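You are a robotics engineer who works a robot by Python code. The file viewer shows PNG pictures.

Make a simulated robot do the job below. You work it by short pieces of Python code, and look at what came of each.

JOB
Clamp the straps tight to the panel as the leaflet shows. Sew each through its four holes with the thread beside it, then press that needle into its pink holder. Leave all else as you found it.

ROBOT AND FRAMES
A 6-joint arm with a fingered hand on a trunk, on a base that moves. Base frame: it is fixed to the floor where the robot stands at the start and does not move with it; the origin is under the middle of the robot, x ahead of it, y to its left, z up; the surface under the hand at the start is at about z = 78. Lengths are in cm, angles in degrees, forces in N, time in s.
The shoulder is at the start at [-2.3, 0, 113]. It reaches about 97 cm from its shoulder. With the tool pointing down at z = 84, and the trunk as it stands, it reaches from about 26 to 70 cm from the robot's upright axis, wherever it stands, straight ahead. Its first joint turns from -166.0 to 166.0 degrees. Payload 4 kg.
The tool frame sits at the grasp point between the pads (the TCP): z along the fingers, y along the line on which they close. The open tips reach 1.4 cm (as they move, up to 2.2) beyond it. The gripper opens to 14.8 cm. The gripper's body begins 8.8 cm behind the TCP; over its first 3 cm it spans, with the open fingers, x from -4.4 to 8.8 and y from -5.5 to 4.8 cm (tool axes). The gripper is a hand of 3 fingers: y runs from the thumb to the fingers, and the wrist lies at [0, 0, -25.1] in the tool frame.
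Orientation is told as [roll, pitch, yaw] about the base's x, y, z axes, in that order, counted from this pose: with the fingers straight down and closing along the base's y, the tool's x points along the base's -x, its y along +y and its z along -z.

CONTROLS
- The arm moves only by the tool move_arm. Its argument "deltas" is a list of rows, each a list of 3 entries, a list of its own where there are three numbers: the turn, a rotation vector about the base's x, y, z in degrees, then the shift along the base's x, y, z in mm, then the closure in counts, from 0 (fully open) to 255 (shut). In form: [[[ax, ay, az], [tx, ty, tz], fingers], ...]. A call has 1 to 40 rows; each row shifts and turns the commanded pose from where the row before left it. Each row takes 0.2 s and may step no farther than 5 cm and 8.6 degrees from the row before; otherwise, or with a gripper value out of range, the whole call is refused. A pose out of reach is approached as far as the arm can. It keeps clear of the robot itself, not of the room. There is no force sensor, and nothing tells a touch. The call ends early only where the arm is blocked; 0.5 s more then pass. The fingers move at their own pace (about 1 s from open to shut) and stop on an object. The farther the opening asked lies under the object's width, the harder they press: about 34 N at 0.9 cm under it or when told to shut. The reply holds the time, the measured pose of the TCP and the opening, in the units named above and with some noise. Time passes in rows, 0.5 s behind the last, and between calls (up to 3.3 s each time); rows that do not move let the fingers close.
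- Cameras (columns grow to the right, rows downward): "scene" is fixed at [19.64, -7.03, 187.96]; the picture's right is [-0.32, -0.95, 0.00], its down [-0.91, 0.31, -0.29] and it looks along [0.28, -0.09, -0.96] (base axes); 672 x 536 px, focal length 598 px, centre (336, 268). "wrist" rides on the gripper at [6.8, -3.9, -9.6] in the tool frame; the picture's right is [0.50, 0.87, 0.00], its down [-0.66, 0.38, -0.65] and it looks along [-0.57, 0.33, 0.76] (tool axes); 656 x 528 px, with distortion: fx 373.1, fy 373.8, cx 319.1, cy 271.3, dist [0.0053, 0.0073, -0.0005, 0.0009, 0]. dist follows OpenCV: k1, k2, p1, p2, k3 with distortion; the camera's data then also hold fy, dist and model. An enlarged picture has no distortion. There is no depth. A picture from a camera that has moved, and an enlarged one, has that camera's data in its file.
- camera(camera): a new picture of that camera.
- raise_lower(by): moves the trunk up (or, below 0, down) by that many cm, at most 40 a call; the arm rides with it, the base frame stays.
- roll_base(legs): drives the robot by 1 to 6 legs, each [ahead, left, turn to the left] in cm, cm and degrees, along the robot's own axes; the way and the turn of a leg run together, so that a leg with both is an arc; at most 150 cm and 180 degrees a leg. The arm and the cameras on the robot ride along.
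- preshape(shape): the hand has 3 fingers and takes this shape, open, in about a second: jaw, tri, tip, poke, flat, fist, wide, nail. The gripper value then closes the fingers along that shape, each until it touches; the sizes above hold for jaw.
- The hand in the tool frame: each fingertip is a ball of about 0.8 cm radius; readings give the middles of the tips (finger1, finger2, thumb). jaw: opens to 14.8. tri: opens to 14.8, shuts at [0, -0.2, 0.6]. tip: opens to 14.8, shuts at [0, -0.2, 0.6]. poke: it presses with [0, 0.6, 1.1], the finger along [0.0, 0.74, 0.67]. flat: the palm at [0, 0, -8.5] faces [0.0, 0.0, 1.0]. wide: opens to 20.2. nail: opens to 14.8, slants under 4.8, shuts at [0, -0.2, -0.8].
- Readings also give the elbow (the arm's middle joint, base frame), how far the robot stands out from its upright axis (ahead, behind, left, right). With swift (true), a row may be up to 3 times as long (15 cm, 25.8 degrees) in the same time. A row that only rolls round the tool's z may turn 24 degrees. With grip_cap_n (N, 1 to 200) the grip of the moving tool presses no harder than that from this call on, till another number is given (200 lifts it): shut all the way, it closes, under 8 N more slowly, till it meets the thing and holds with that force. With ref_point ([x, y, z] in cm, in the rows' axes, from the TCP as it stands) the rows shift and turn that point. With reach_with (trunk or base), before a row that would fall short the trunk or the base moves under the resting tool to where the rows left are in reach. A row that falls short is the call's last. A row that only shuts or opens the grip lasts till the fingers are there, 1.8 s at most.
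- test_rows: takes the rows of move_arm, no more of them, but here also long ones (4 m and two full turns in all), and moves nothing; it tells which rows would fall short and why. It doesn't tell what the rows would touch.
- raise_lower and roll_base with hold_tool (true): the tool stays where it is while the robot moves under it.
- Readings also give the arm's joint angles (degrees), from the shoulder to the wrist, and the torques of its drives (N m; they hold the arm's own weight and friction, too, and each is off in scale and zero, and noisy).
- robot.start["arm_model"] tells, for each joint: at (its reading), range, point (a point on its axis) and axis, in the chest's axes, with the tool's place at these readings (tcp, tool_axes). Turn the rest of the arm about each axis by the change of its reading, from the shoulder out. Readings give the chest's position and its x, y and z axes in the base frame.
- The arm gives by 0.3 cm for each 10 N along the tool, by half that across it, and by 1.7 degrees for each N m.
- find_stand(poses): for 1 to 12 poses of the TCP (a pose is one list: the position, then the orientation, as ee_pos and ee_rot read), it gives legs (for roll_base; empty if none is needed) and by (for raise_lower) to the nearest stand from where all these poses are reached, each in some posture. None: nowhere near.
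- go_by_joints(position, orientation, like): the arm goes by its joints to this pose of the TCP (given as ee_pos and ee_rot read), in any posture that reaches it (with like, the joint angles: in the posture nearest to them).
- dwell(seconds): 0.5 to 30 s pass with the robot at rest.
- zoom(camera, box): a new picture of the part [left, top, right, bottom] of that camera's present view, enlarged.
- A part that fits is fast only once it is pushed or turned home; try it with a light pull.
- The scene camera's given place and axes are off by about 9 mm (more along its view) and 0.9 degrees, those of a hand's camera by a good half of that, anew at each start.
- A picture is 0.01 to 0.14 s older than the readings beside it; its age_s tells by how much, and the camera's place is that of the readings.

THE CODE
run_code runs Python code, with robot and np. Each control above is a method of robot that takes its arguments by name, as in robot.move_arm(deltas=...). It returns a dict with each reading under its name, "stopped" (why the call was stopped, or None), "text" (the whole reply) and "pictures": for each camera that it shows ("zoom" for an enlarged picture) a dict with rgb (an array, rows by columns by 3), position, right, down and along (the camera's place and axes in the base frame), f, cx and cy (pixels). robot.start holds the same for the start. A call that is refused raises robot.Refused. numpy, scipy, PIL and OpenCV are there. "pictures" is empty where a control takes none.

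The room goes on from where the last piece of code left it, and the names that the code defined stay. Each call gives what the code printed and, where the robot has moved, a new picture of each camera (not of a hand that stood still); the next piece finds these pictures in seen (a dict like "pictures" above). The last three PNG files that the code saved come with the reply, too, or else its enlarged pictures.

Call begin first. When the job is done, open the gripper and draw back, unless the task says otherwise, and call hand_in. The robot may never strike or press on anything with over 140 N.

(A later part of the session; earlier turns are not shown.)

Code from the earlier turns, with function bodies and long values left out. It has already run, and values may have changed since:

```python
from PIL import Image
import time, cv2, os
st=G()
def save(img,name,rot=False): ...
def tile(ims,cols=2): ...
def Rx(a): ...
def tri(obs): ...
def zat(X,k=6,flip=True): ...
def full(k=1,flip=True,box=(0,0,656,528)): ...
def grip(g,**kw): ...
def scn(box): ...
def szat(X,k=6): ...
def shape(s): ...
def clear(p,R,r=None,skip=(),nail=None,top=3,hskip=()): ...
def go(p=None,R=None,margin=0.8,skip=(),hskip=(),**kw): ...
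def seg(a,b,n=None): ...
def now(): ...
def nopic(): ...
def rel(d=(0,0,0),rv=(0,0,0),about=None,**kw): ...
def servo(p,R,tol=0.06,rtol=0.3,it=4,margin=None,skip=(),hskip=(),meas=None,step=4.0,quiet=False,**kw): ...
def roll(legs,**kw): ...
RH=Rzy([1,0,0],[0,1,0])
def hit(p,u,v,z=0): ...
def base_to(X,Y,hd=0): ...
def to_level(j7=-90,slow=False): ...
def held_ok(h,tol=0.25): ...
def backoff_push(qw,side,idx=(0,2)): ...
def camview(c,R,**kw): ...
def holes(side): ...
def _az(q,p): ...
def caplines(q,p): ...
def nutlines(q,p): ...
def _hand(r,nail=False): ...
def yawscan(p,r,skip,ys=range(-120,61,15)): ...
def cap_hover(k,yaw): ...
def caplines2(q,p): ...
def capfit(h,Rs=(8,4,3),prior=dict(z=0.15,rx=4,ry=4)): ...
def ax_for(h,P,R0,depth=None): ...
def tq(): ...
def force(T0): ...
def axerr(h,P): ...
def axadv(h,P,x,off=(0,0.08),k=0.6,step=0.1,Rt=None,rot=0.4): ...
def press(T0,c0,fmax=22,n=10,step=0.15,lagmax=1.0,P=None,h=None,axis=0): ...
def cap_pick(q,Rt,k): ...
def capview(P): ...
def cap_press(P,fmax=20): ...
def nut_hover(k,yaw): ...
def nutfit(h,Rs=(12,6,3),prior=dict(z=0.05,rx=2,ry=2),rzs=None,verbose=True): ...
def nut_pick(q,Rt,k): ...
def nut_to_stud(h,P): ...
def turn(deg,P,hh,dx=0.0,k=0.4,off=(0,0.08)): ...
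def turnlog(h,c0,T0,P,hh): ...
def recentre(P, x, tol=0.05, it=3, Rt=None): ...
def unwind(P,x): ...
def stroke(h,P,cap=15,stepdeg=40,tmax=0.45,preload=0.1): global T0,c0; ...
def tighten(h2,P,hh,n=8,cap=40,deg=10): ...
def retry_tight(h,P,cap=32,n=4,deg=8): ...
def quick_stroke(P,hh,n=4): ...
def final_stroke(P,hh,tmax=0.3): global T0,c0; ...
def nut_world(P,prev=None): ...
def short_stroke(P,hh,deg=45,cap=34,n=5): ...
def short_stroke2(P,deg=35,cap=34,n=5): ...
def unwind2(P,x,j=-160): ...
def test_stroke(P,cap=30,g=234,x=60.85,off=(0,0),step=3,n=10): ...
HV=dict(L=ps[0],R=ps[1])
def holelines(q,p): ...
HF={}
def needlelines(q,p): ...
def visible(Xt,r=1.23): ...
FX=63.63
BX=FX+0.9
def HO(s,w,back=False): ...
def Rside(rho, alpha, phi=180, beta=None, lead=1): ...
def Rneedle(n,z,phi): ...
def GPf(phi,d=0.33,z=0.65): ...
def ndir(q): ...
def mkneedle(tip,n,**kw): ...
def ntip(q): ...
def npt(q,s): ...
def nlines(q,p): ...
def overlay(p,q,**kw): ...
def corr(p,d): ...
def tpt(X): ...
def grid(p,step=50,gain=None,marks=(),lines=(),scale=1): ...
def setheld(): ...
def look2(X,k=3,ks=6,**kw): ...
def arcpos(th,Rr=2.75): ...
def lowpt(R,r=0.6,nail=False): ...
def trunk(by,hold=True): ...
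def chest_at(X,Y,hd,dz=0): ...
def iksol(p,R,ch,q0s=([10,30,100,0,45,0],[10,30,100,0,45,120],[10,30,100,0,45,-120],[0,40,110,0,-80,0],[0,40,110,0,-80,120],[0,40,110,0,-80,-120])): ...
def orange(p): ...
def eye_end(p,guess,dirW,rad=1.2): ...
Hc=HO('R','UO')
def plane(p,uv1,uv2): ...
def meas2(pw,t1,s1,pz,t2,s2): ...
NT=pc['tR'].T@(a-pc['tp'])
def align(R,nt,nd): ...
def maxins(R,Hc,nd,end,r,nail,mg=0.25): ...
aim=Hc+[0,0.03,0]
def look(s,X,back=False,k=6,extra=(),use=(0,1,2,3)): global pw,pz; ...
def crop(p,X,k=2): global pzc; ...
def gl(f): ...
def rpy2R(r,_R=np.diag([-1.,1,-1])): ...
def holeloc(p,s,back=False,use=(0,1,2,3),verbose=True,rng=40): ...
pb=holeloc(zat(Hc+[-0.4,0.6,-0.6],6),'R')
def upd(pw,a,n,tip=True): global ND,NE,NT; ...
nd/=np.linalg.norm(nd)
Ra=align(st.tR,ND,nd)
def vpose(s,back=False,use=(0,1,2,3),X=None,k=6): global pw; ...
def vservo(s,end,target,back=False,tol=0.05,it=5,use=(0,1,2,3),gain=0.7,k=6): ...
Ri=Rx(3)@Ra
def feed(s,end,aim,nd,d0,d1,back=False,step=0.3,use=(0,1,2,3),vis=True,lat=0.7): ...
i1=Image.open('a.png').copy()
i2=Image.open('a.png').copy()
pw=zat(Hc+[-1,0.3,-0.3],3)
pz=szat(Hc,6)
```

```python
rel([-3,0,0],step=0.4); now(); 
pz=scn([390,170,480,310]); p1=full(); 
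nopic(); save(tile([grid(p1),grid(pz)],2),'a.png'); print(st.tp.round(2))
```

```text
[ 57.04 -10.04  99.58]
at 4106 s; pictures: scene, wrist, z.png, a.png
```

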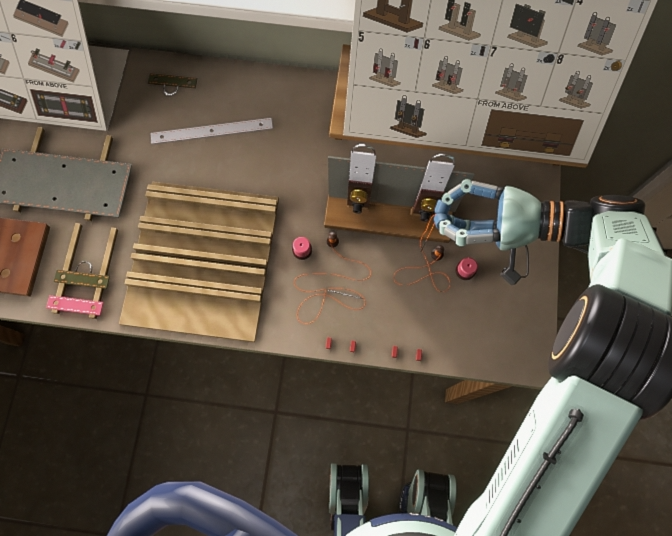

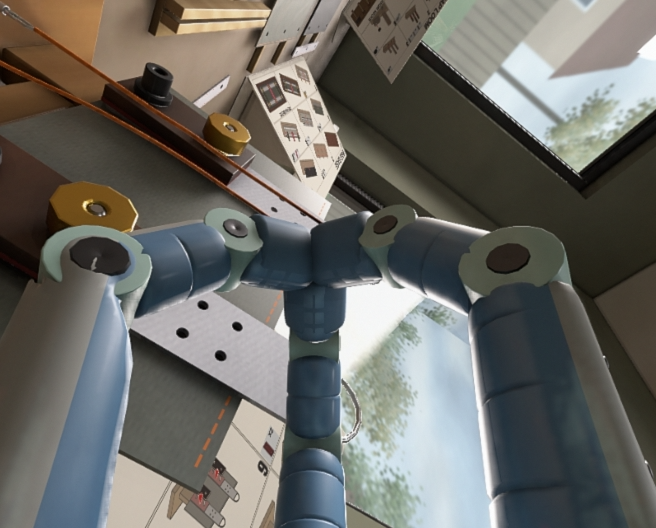

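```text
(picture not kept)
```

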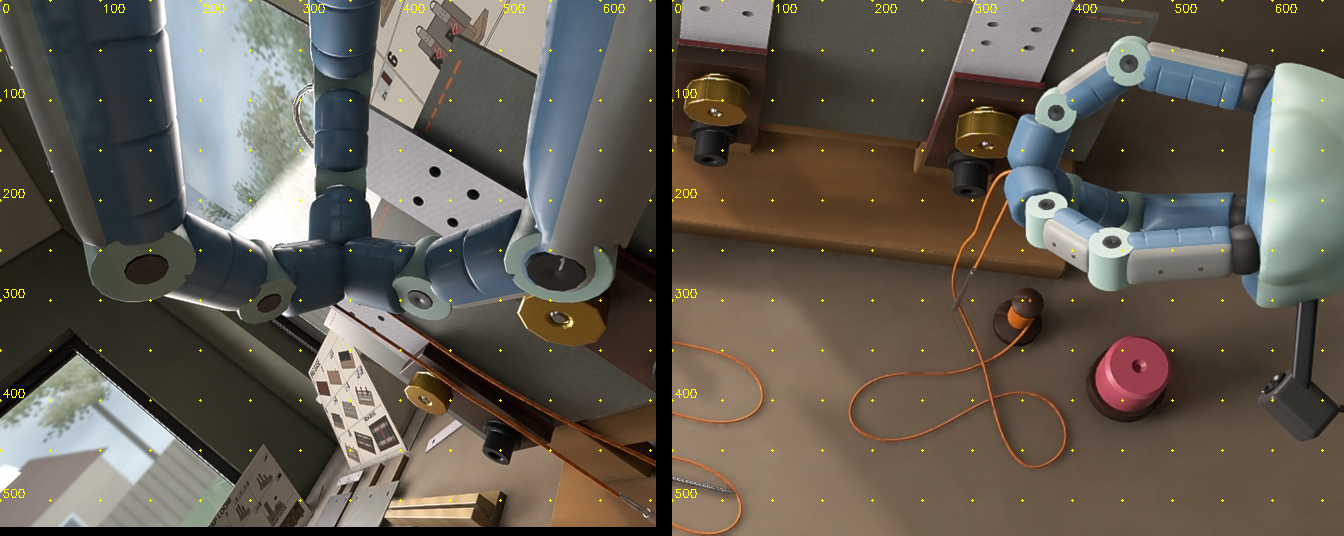

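```python
def cut(im,l,t,w,h,k,g=1.8):
    a=np.array(im)[t:t+h,l:l+w].astype(np.float32); a=(255*(a/255)**(1/g)).astype(np.uint8); return cv2.resize(a,None,fx=k,fy=k,interpolation=cv2.INTER_CUBIC)
A_=[cut(i1,190,80,160,160,3),cut(i2,190,80,160,160,3),cut(pb['rgb'],220,70,160,160,3),cut(pb['rgb'],445,195,160,160,3)]
B_=[cut(HV['R']['rgb'],x-80,max(0,y-80),160,160,3) for x,y in((168,100),(456,100),(157,432),(463,432))]
C_=[cut(HV['L']['rgb'],x-80,max(0,y-80),160,160,3) for x,y in((168,90),(456,90),(157,425),(465,425))]
nopic(); save(tile(A_+B_+C_,4),'a.png')
```

```text
at 4106 s; pictures: z.png, a.png
```

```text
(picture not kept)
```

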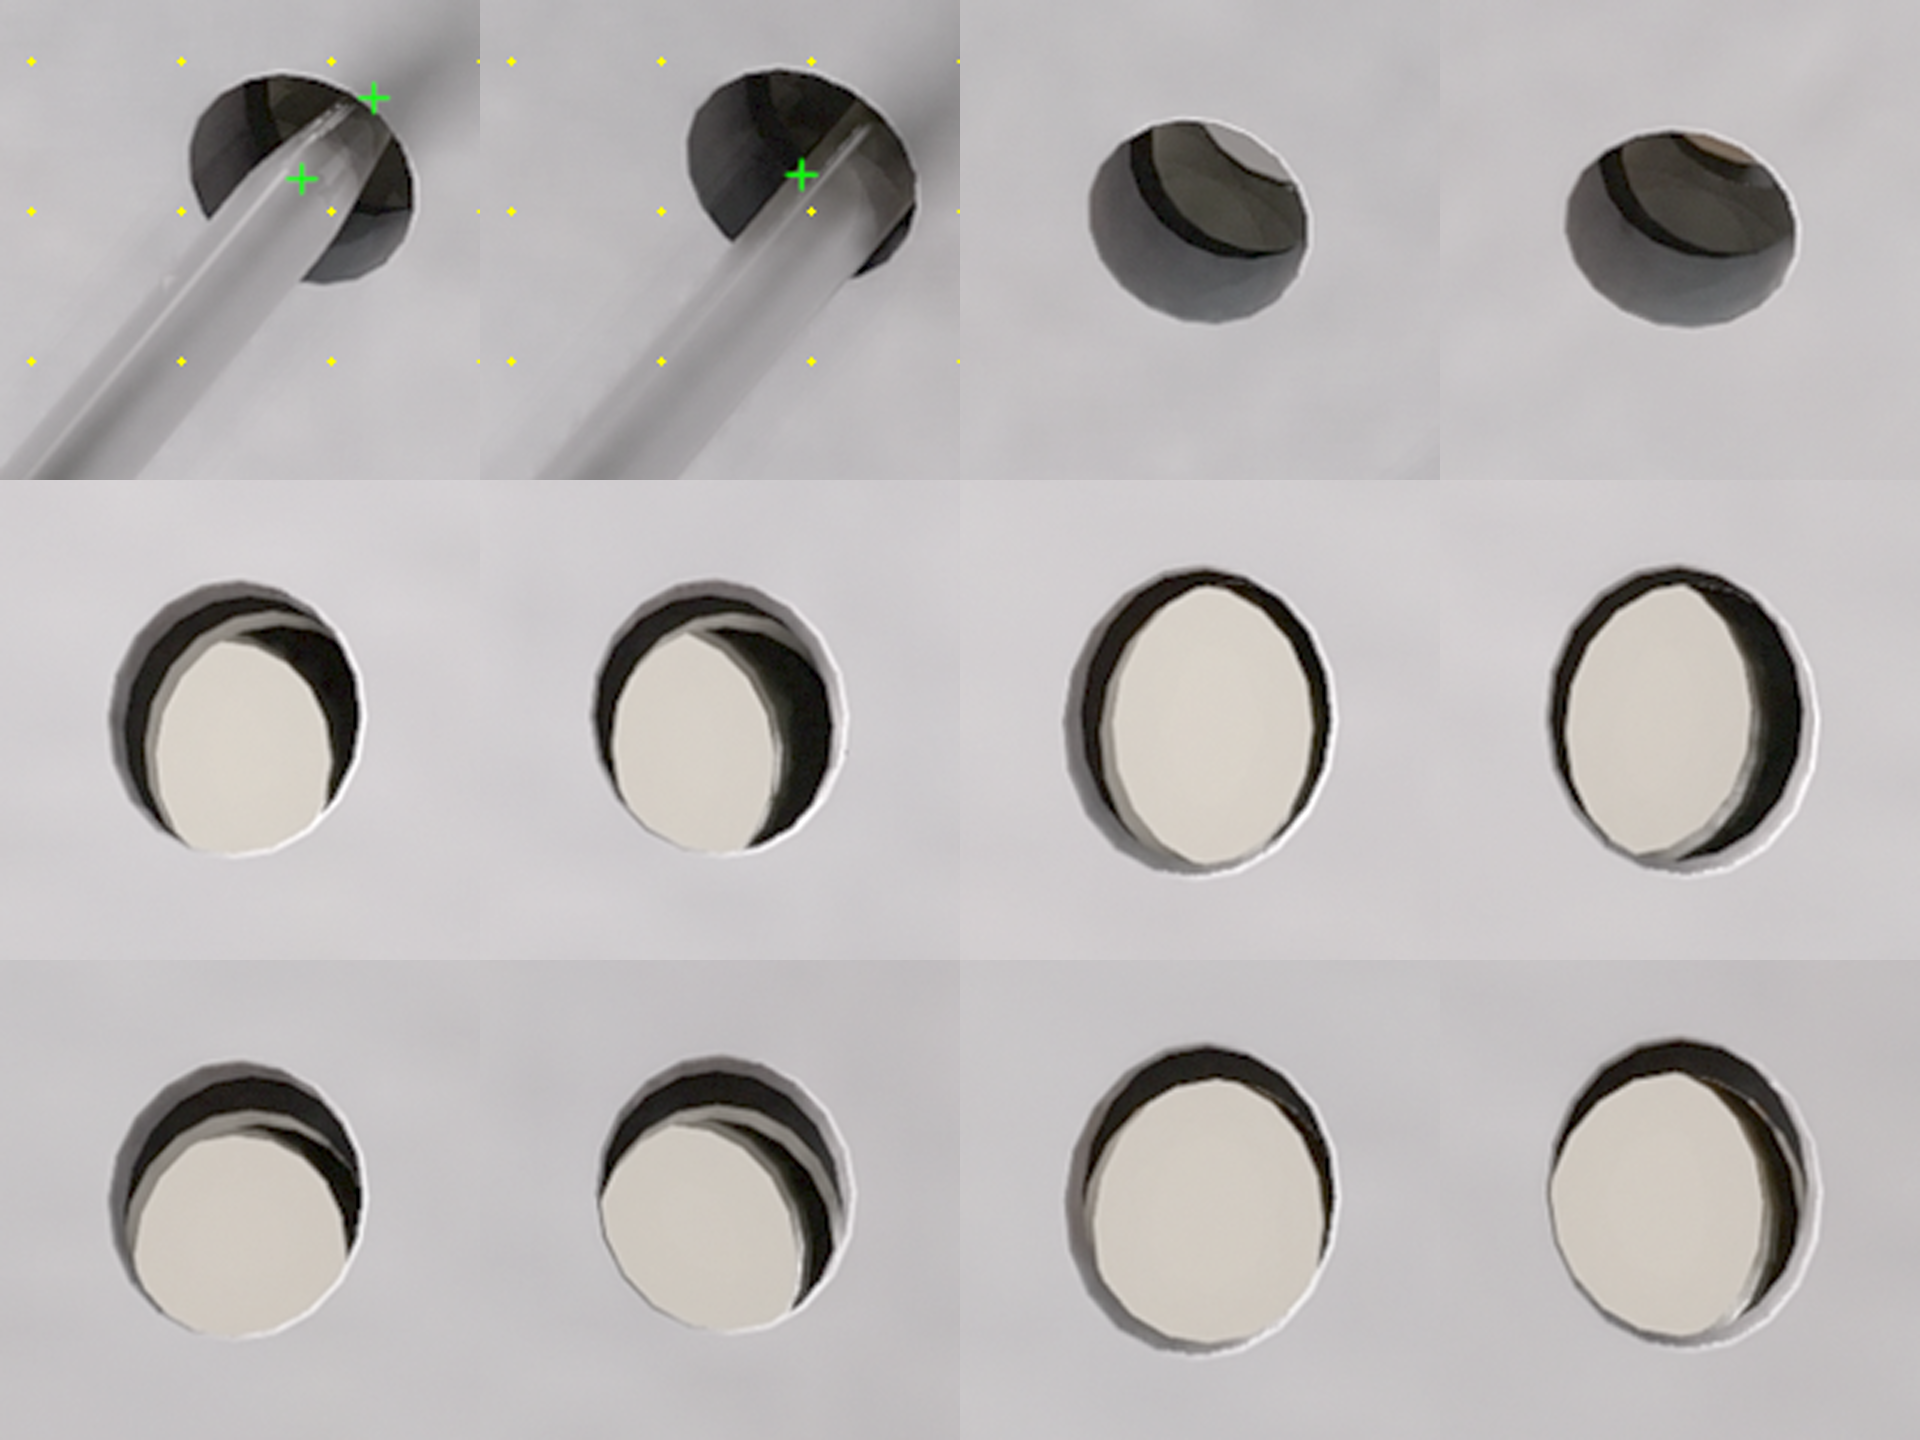

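```python
st.held=None
rel([-2,0,4],step=0.6); Rn=Rneedle([1,0,0],[0,0,-1],180)
go([52,-14,104],Rside(40,0),quiet=True,step=0.8,astep=3); go([50,-20,103],Rn,quiet=True,step=0.8,astep=3); robot.dwell(seconds=2); now()
p1=full(); pz=scn([400,220,520,380]); print(st.last['joint angles'])
nopic(); save(tile([grid(p1),grid(pz)],2),'a.png')
```

```text
[10.3, 13.1, 0.0, 102.3, 1.6, 56.1, -98.6]
at 4121 s; pictures: scene, wrist, z.png, a.png
```

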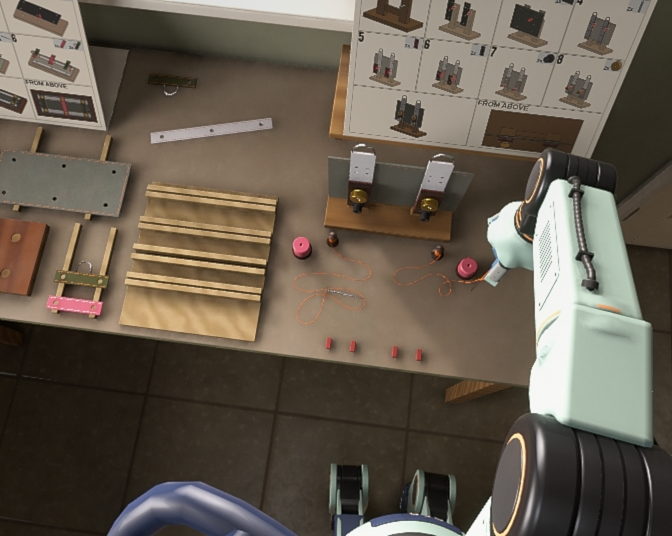

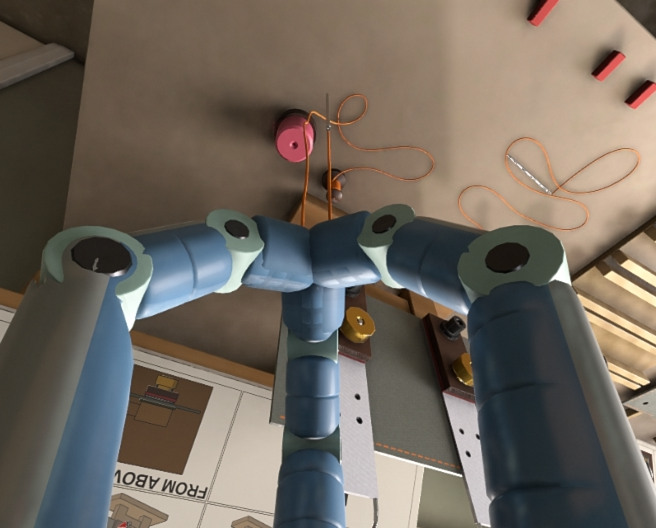

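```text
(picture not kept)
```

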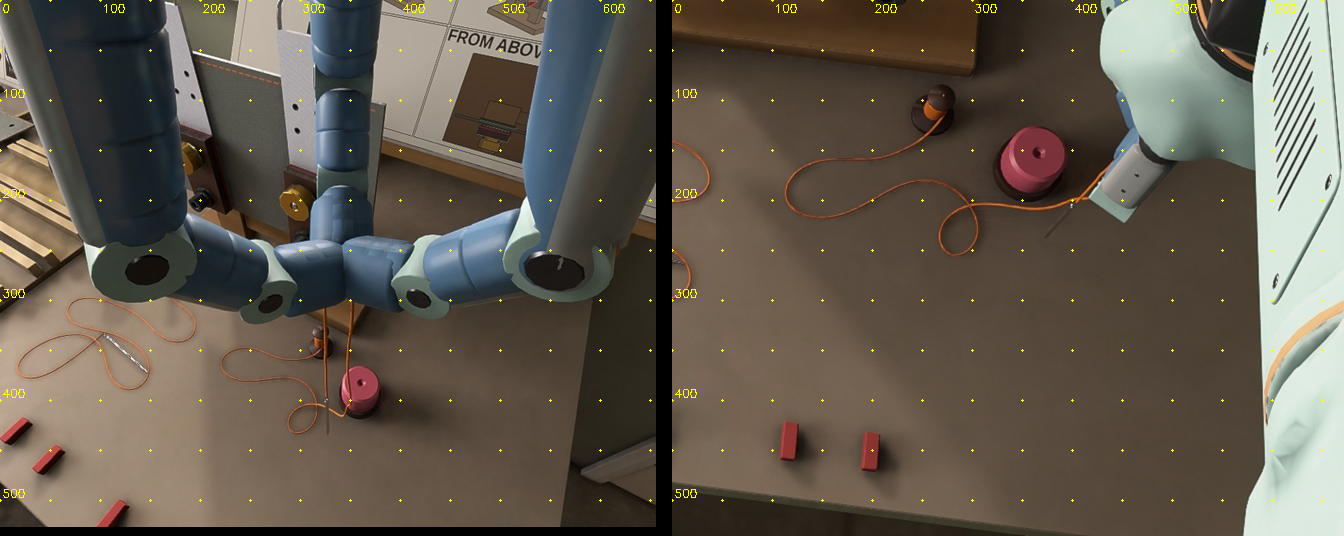

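```python
t_,e_=tri([(p1,328,433),(pz,373,237)]); print(t_.round(2),e_,st.tp.round(2)); drop=st.tp[2]-t_[2]
go([49.5,-24,78+drop-0.3],quiet=True,step=0.6); robot.dwell(seconds=1.5)
rel([-3,0,-1.2],step=0.4); rel([-4.5,0,-6.0],step=0.4); rel([-3,0,-4],step=0.5); now(); print(st.tp.round(2)); p1=full(); pz=scn([400,240,540,390])
nopic(); save(tile([grid(p1),grid(pz)],2),'a.png')
```

```text
[ 49.84 -18.87  84.7 ] [0.013, 0.013] [ 49.94 -19.55 103.01]
[ 39.   -23.66  84.75]
at 4139 s; pictures: scene, wrist, z.png, a.png
```

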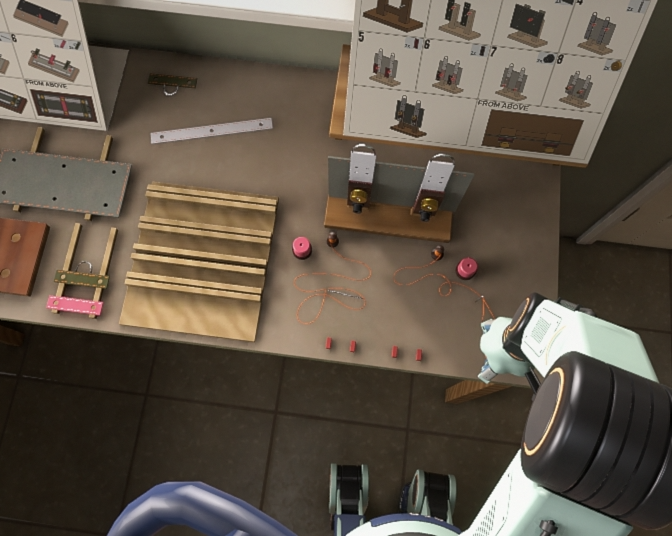

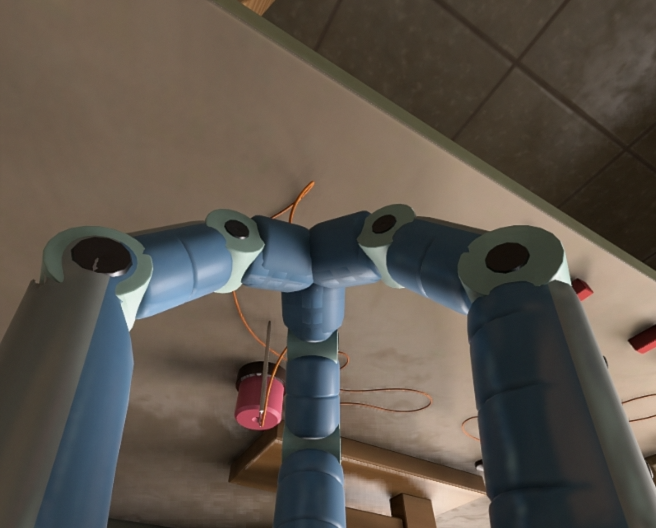

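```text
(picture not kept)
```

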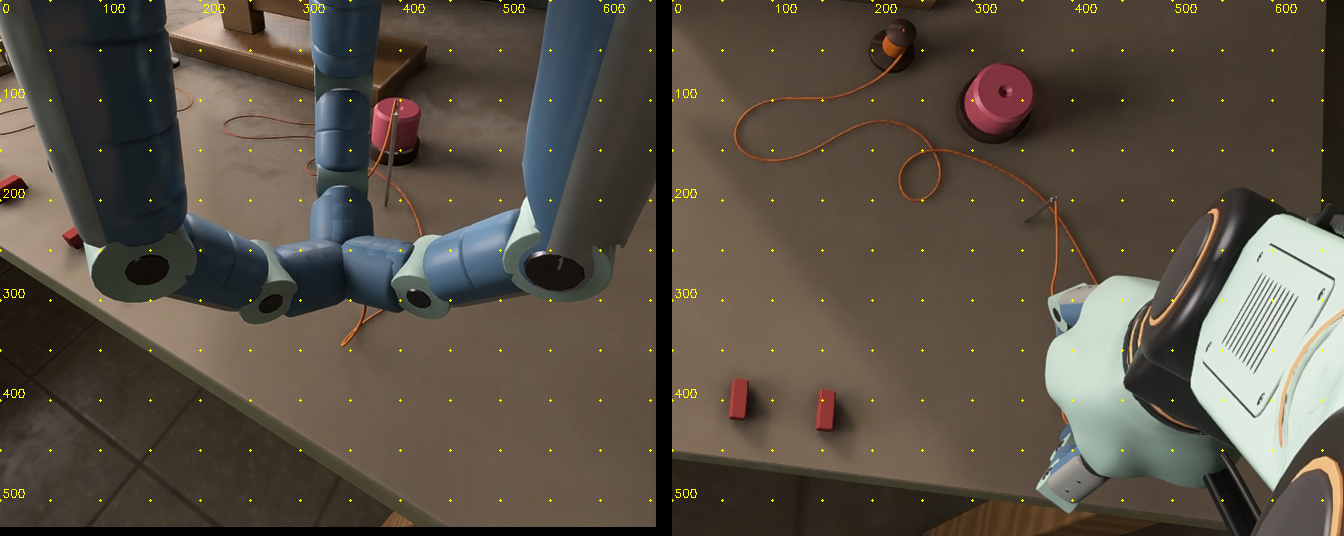

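```python
print(tri([(p1,386,207),(pz,353,223)]),tri([(p1,399,102),(pz,384,200)]))
robot.dwell(seconds=2); now(); pw=zat([48,-22.5,81.5],3); pz=szat([48,-22.5,81.5],6)
nopic(); save(tile([grid(pw),grid(pz)],2),'a.png')
```

```text
(array([ 49.59 , -21.069,  78.001]), [0.002, 0.002]) (array([ 49.127, -21.048,  85.089]), [0.064, 0.064])
at 4146 s; pictures: scene, wrist, z.png, a.png
```

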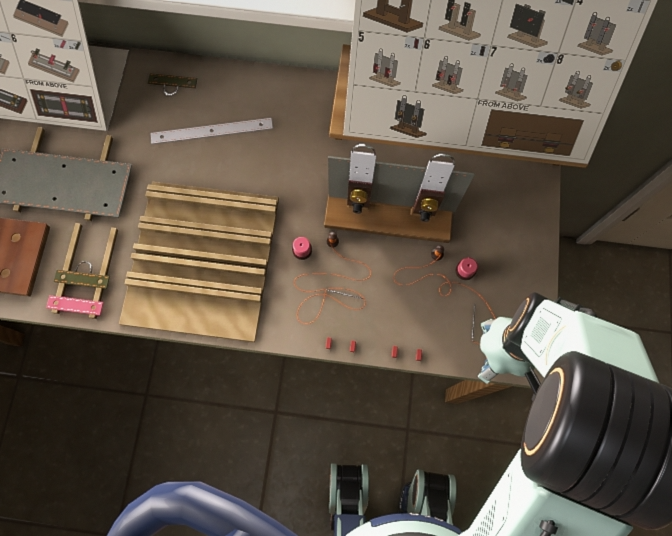

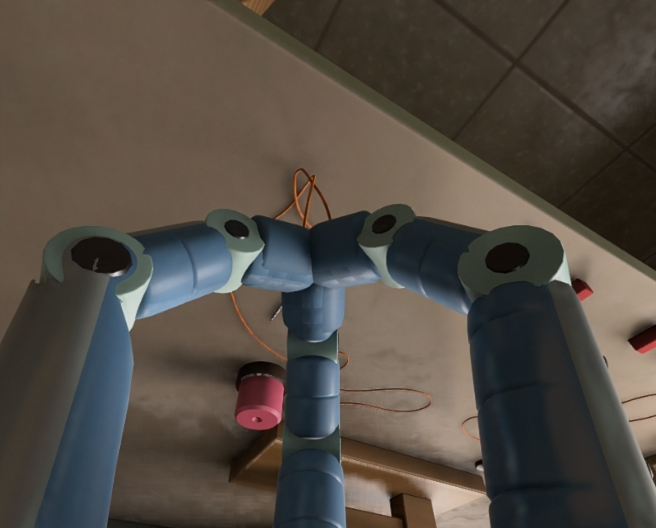

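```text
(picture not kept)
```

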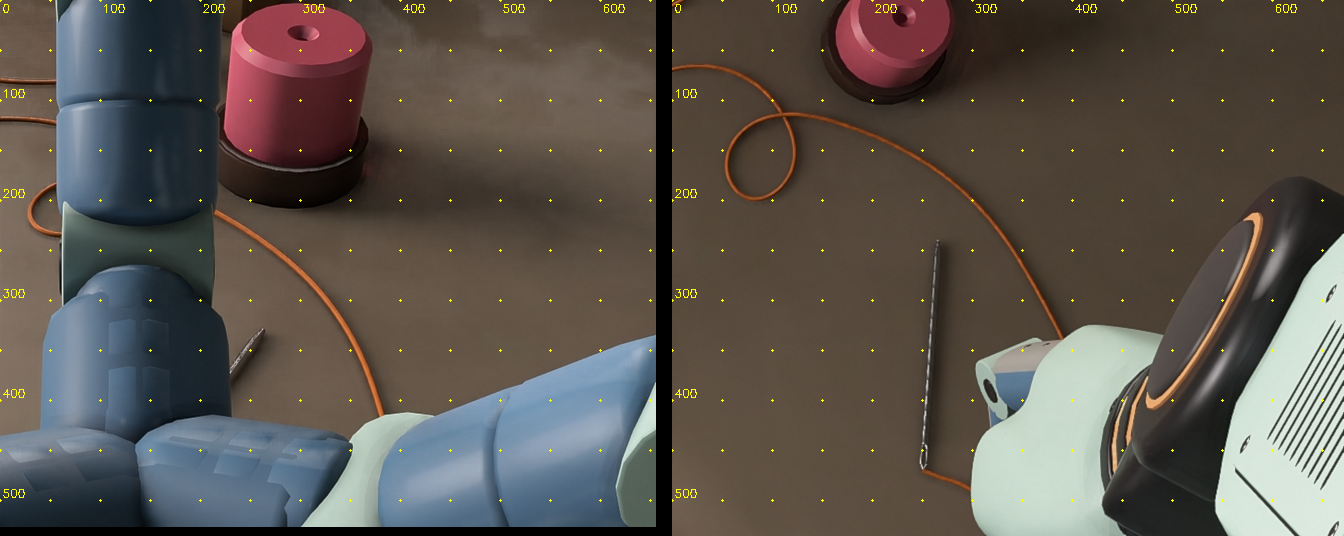

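```python
a=hit(pz,266,241,78.02); b=hit(pz,251,468,78.02); print(a.round(2),b.round(2))
rel([2,-3.5,-4],step=0.6); grip(170,grip_cap_n=5); robot.dwell(seconds=1); rel([0,0,3],step=0.8)
n=(a-b)/np.linalg.norm(a-b); R=Rneedle(n,[0,0,-1],180); c=b+n*2.6; grip(212); pg=c-R@GPf(180,0.3,0)
servo(pg+[0,0,2.0],R,tol=0.15,it=1,margin=0.5); p2=zat(c+n,1.8); print(st.last['joint angles'])
nopic(); save(grid(p2,marks=[b,a,c],scale=1.4),'a.png')
```

```text
[ 49.46 -21.1   78.02] [ 42.33 -21.1   78.02]
servo 1 at [ 44.73 -20.86  80.09] err [ 0.2   0.05 -0.07] [ 0.12 -0.18 -0.07] w 2.55
[12.1, 33.1, 0.0, 118.2, 4.8, 20.6, -104.3]
at 4159 s; pictures: scene, wrist, z.png, a.png
```

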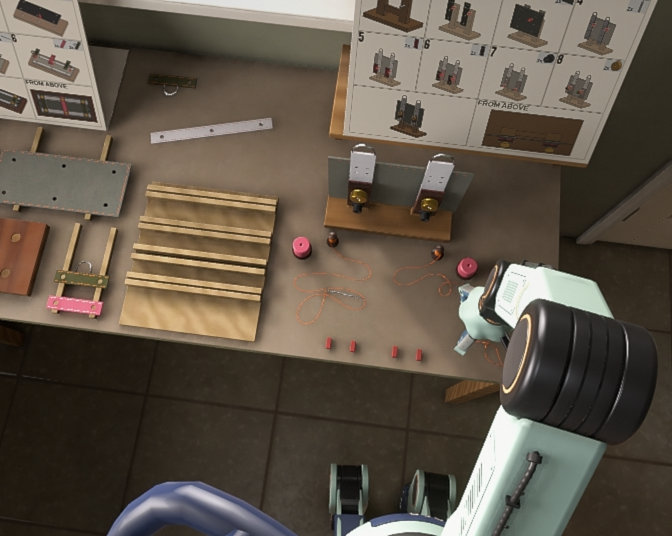

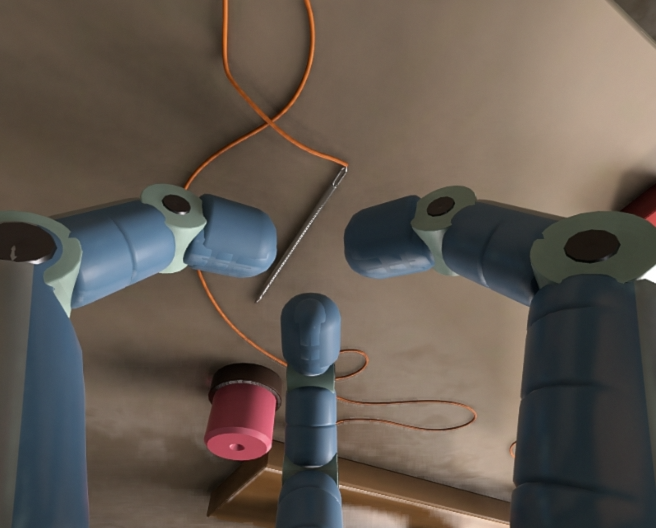

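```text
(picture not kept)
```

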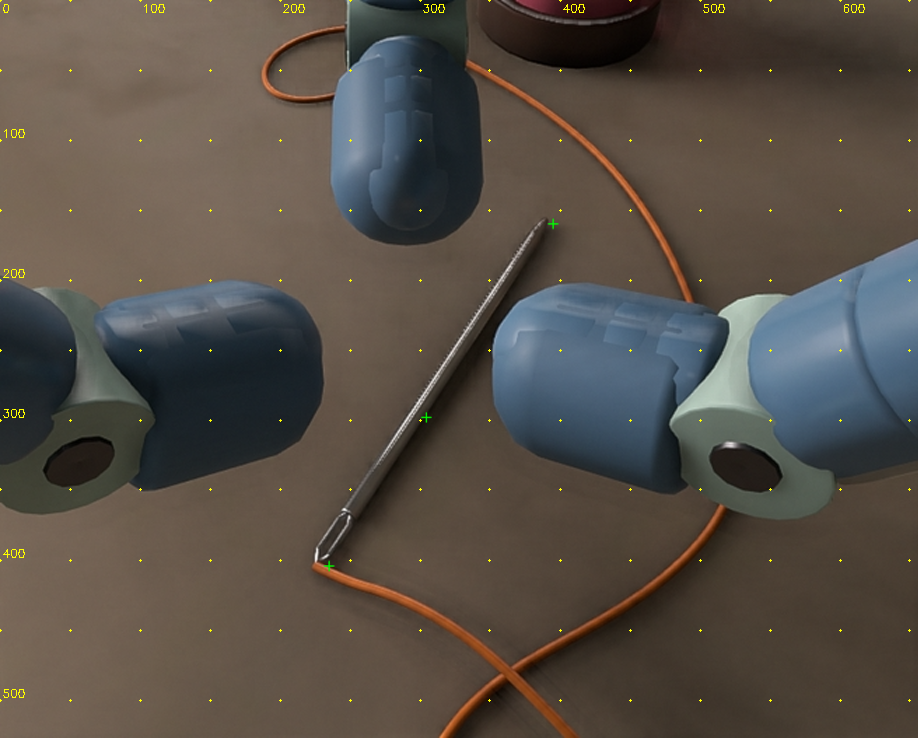

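```python
b=hit(p2,226,401,78.02); a=hit(p2,389,157,78.02); n=(a-b)/np.linalg.norm(a-b); R=Rneedle(n,[0,0,-1],180); c=b+n*3.6; print(a.round(2),b.round(2))
def nailpick(c,R,phi=180):
    c=np.array([c[0],c[1],78.0]); pg=c-R@GPf(phi,0.3,0); servo(pg+[0,0,0.8],R,tol=0.08,it=3)
    rel([0,0,78.1-st.tp[2]],step=0.2); now(); print(st.tp.round(2))
    grip(255,grip_cap_n=5); robot.dwell(seconds=0.7); now(); print(st.tips.tolist())
    rel([0,0,1.2],step=0.3); now(); print(st.tips.tolist())
nailpick(c,R); p3=zat(tpt([0,0,0]),1.8)
go([39,-20,79.4],Rneedle([1,0,0],[0,0,-1],180),quiet=True,step=0.5,margin=0.2); now(); p4=full(); print(st.last['joint angles'])
nopic(); save(tile([grid(p3),grid(p4)],2),'a.png')
```

```text
[ 49.46 -20.96  78.02] [ 42.29 -20.94  78.02]
servo 3 at [ 45.93 -20.64  78.84] err [-0.04 -0.01 -0.04] [ 0.13 -0.1  -0.14] w 2.55
[ 45.93 -20.68  78.35]
[[0.66, 0.4, -0.71], [-0.65, 0.36, -0.73], [-0.03, -0.68, -0.75]]
[[0.66, 0.4, -0.71], [-0.65, 0.36, -0.73], [-0.03, -0.68, -0.75]]
[11.9, 30.9, 0.0, 128.9, 7.9, 12.1, -107.4]
at 4178 s; pictures: scene, wrist, z.png, a.png
```

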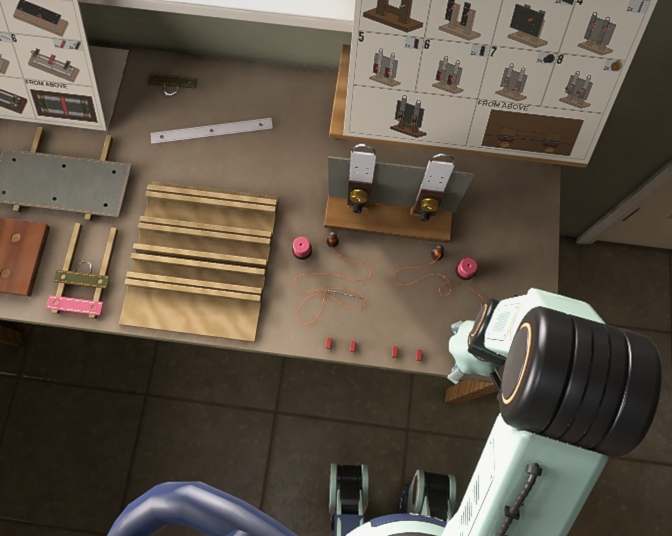

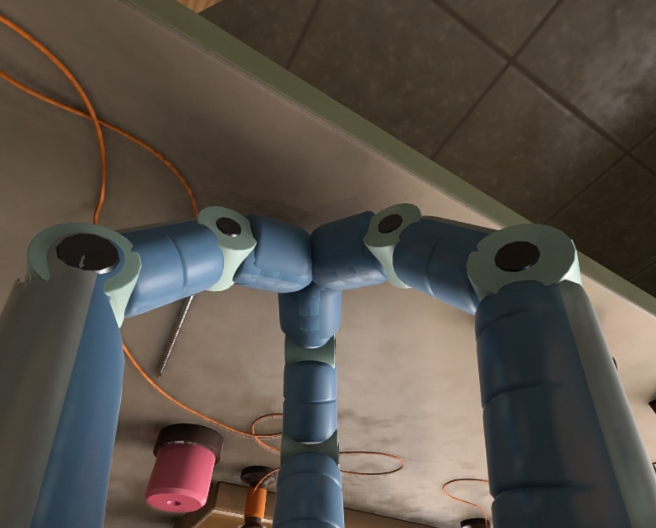

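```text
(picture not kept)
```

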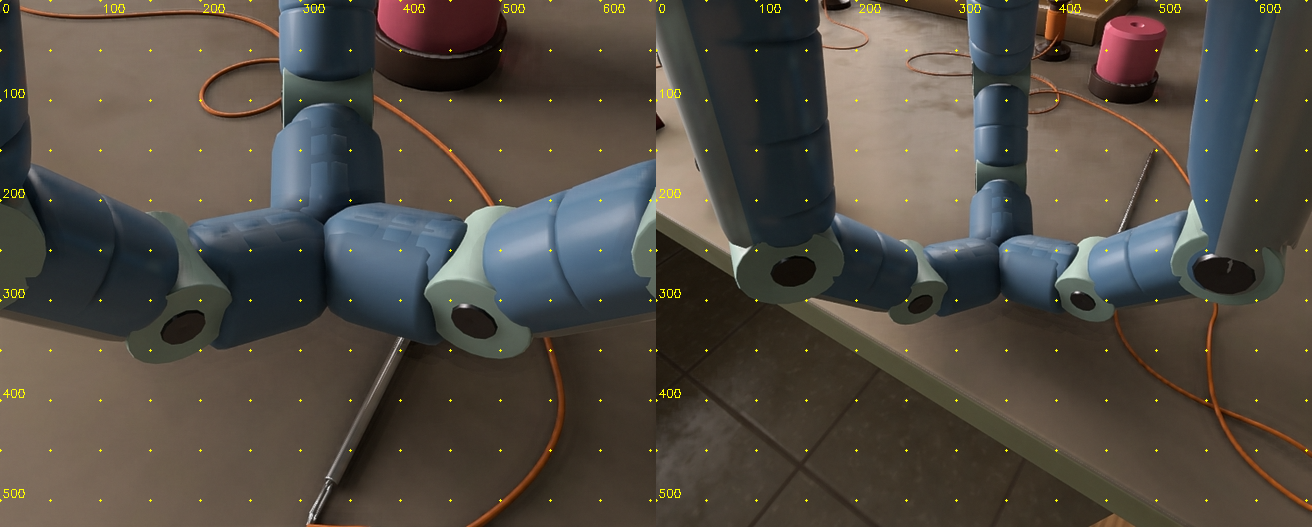

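```python
rel([0,0,3]); roll([[-10,-5,0]],hold_tool=True); grip(212)
b=hit(p4,462,290,78.02); a=hit(p4,497,150,78.02); n=(a-b)/np.linalg.norm(a-b); b=a-7.1*n; print(a.round(2),n.round(2))
R=Rneedle(n,[0,0,-1],180); c=b+n*2.6; pg=c-R@GPf(180,0.3,0)
servo(pg+[0,0,2.0],R,tol=0.15,it=1,margin=0.5); p2=zat(c+n,1.8); print(st.last['joint angles'])
for uv in((0,205),(250,360),(520,522)): print(hit(p4,*uv,77.9).round(2))
nopic(); save(grid(p2,marks=[b,a,c],scale=1.4),'a.png')
```

```text
base [ -4.64 -19.11   0.  ] 2.4800000000000004 None
[ 49.91 -22.2   78.02] [0.99 0.12 0.  ]
servo 1 at [ 45.4  -22.62  79.73] err [0.   0.18 0.29] [0.05 0.16 0.17] w 2.43
[6.3, 41.3, 0.0, 97.6, 1.8, 32.5, -102.2]
[35.71 -5.42 77.9 ]
[ 35.48 -18.63  77.9 ]
[ 35.45 -26.42  77.9 ]
at 4191 s; pictures: scene, wrist, z.png, a.png
```

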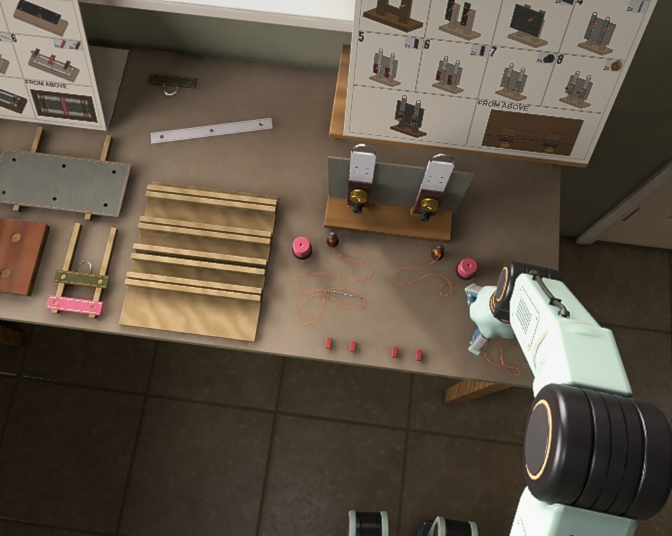

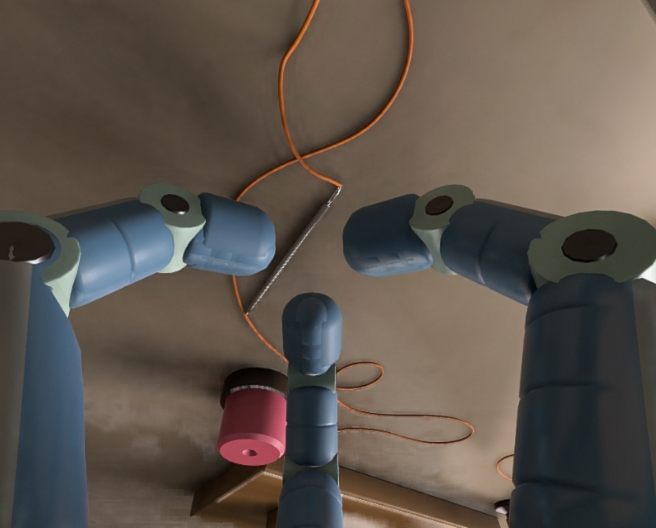

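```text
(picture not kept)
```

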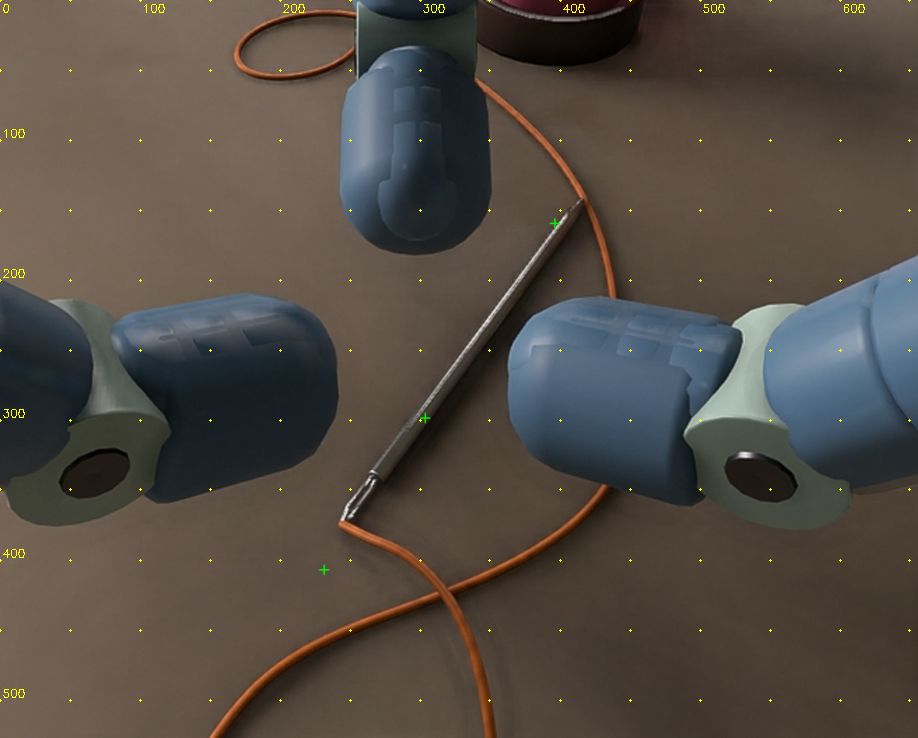

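```python
b=hit(p2,245,371,78.02); a=hit(p2,414,144,78.02); n=(a-b)/np.linalg.norm(a-b); R=Rneedle(n,[0,0,-1],180); c=b+n*3.5; print(a.round(2),b.round(2))
def nailpick(c,R,phi=180):
    c=np.array([c[0],c[1],78.0]); pg=c-R@GPf(phi,0.25,0); servo(pg+[0,0,0.8],R,tol=0.08,it=3)
    for i in range(5):
        d=pg+[0,0,0.02]-st.tp; d[:2]*=0.5; rel(d,step=0.2); now(); print(st.tp.round(2),st.tips[:,2])
        if st.tp[2]<78.1: break
    grip(255,grip_cap_n=5); robot.dwell(seconds=0.7); now(); print(st.tips.tolist())
    rel([0,0,1.2],step=0.3); now(); print(st.tips.tolist())
nailpick(c,R); p3=zat(tpt([0,0,0]),1.8)
nopic(); save(grid(p3),'a.png')
```

```text
[ 50.62 -22.28  78.02] [ 43.53 -22.82  78.02]
servo 3 at [ 47.02 -22.26  78.78] err [-0.02 -0.04  0.02] [ 0.01 -0.05  0.04] w 2.43
[ 47.02 -21.94  78.29] [-0.74 -0.81 -0.76]
[ 47.   -22.22  78.01] [-0.74 -0.81 -0.83]
[[0.65, 0.39, -0.79], [-0.72, 0.33, -0.85], [0.01, -0.75, -0.78]]
[[0.65, 0.39, -0.79], [-0.72, 0.33, -0.85], [0.01, -0.75, -0.78]]
at 4206 s; pictures: scene, wrist, z.png, a.png
```

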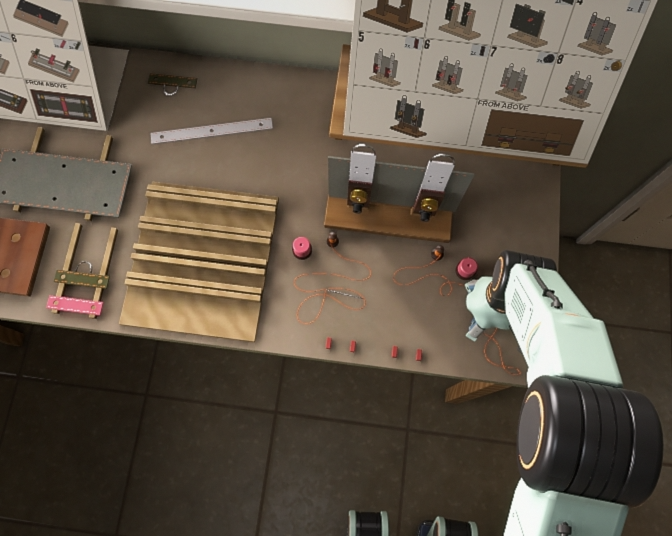

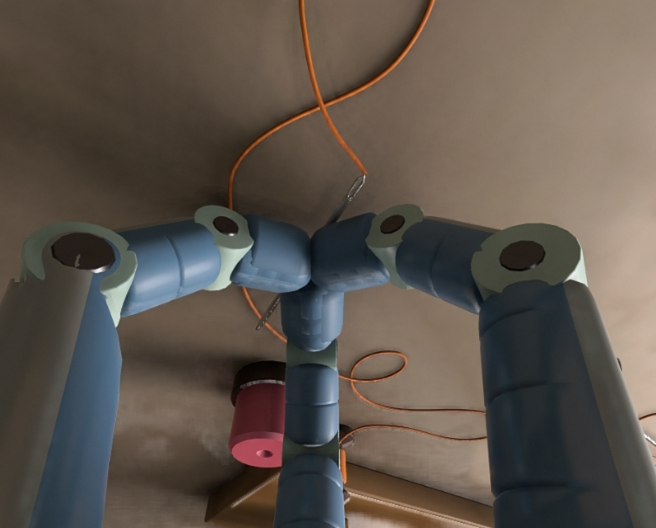

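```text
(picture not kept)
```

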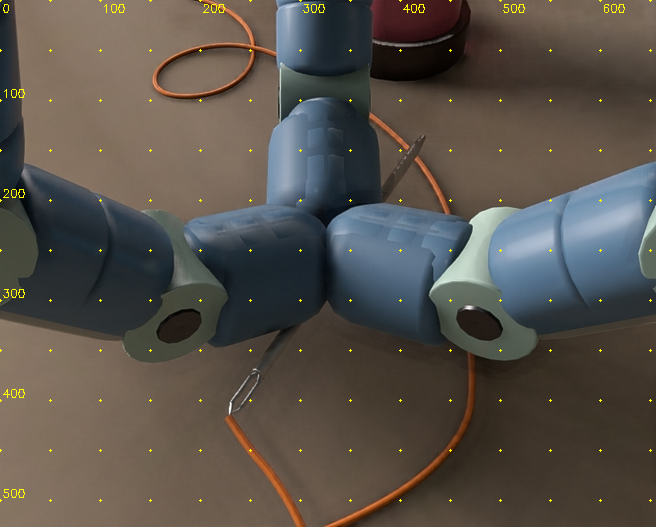

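```python
Rn=Rneedle([1,0,0],[0,0,-1],180)
go([36.45,-20,79.6],Rn,quiet=True,step=0.5,margin=0.2); servo([36.45,-20,78.6],Rn,tol=0.1,it=2,step=0.3)
for i in range(4):
    rel([0,0,78.15-st.tp[2]],step=0.2); now(); print(st.tp.round(2))
    if st.tp[2]<78.25: break
p3=zat(tpt([0,0,0]),1.8)
grip(205,grip_cap_n=5); robot.dwell(seconds=1); rel([0,0,2.5],step=0.4); now(); p4=zat([36.4,-20,78],1.8); print(st.last['joint angles'])
nopic(); save(tile([grid(p3),grid(p4,lines=[seg([35.5,-25,77.9],[35.5,-15,77.9])])],2),'a.png')
```

```text
servo 2 at [ 36.44 -20.22  78.53] err [0.01 0.22 0.07] [ 0.14 -0.08  0.2 ] w 0.0
[ 36.29 -20.12  78.1 ]
[3.8, 32.4, 0.0, 117.1, 1.2, 22.0, -92.4]
at 4225 s; pictures: scene, wrist, z.png, a.png
```

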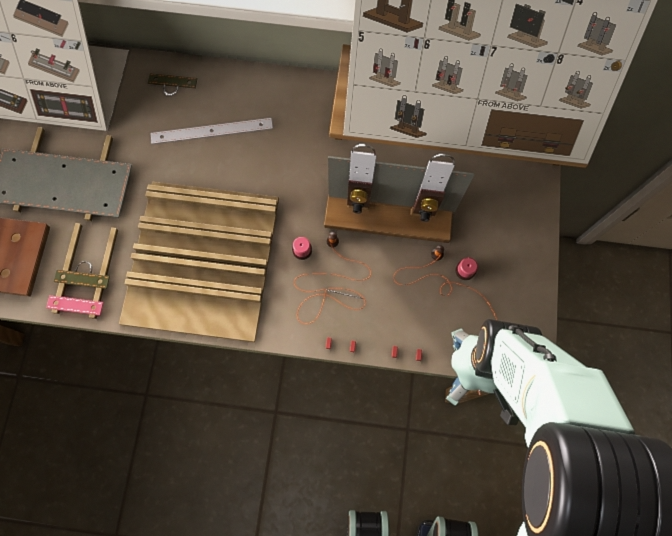

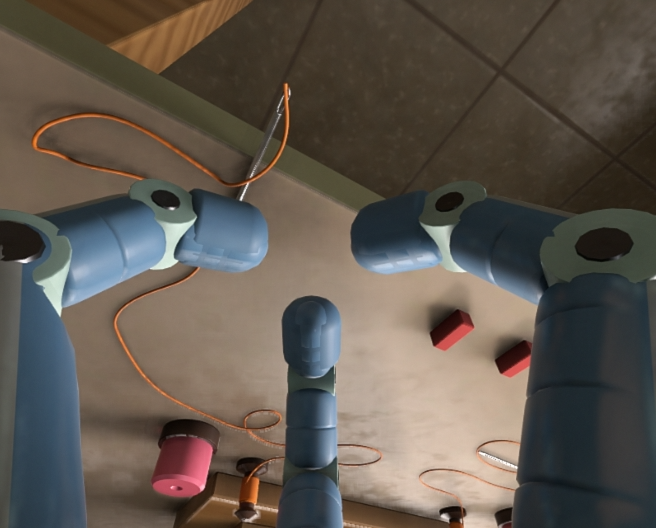

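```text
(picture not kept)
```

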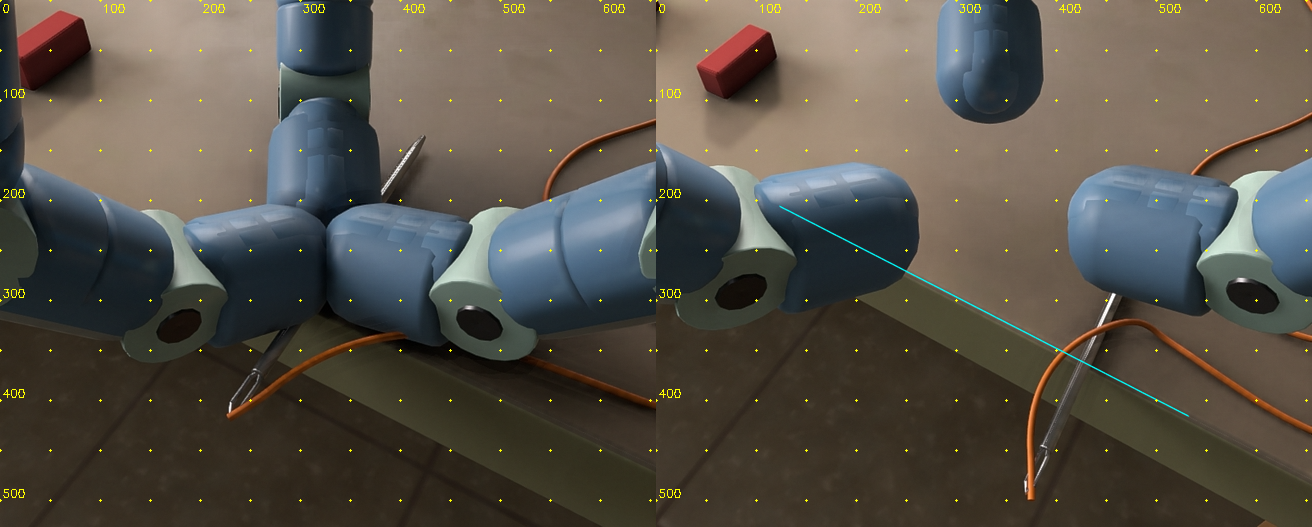

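```python
rel([0,0,8]); shape('jaw'); grip(170,grip_cap_n=6); go([36,-20,101],quiet=True)
base_to(-24,-22,2); to_level(120); print(st.tp.round(2))
trunk(-20,hold=False)
Rtop=Rx(210)@RH; go([28,-22.3,80],Rtop,quiet=True); now(); print(st.last['joint angles'])
p1=zat([34.5,-22.3,78],2.5); pz=szat([35,-22.3,78],6)
nopic(); save(tile([grid(p1),grid(pz)],2),'a.png')
```

```text
base [-24.35 -21.59   0.  ] 1.879999999999999 None
t 4243.0 W [ 19.78 -20.06 101.33] [  15.3    3.5 -101.3] w 4.9 J [0, 5, 119, 0, 32, 14]
t 4247.5 W [ 31.29 -19.63 100.02] [-79.4  59.2 101.4] w 4.9 J [0, 32, 135, 0, -80, 120]
[ 31.22 -19.52 100.04]
trunk None [-5.7, 26.0] [ 31.21 -19.47  80.12] [0.0, 26.4, 0.0, 136.1, -0.2, -80.5, 120.2]
[3.4, 30.9, 0.0, 140.3, -1.4, -94.8, 120.6]
at 4254 s; pictures: scene, wrist, z.png, a.png
```

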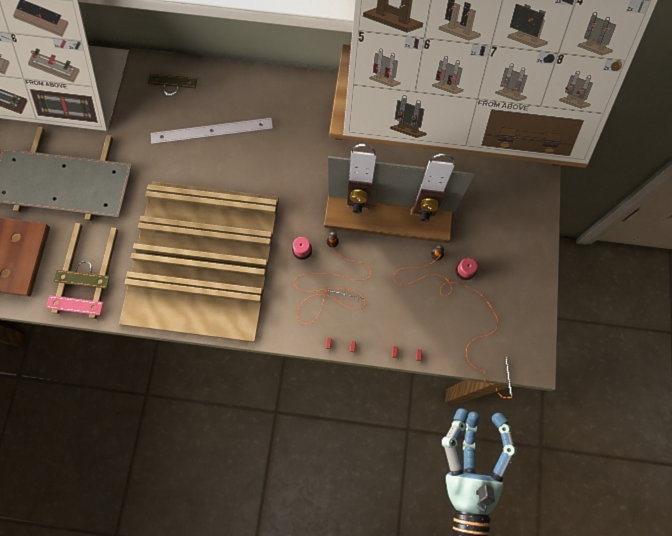

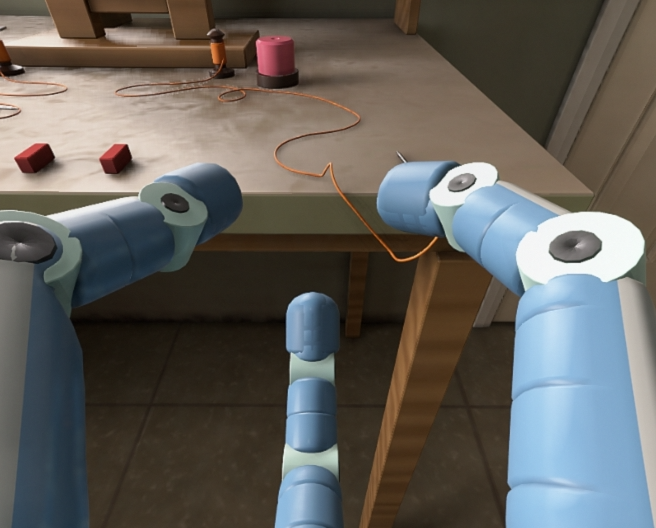

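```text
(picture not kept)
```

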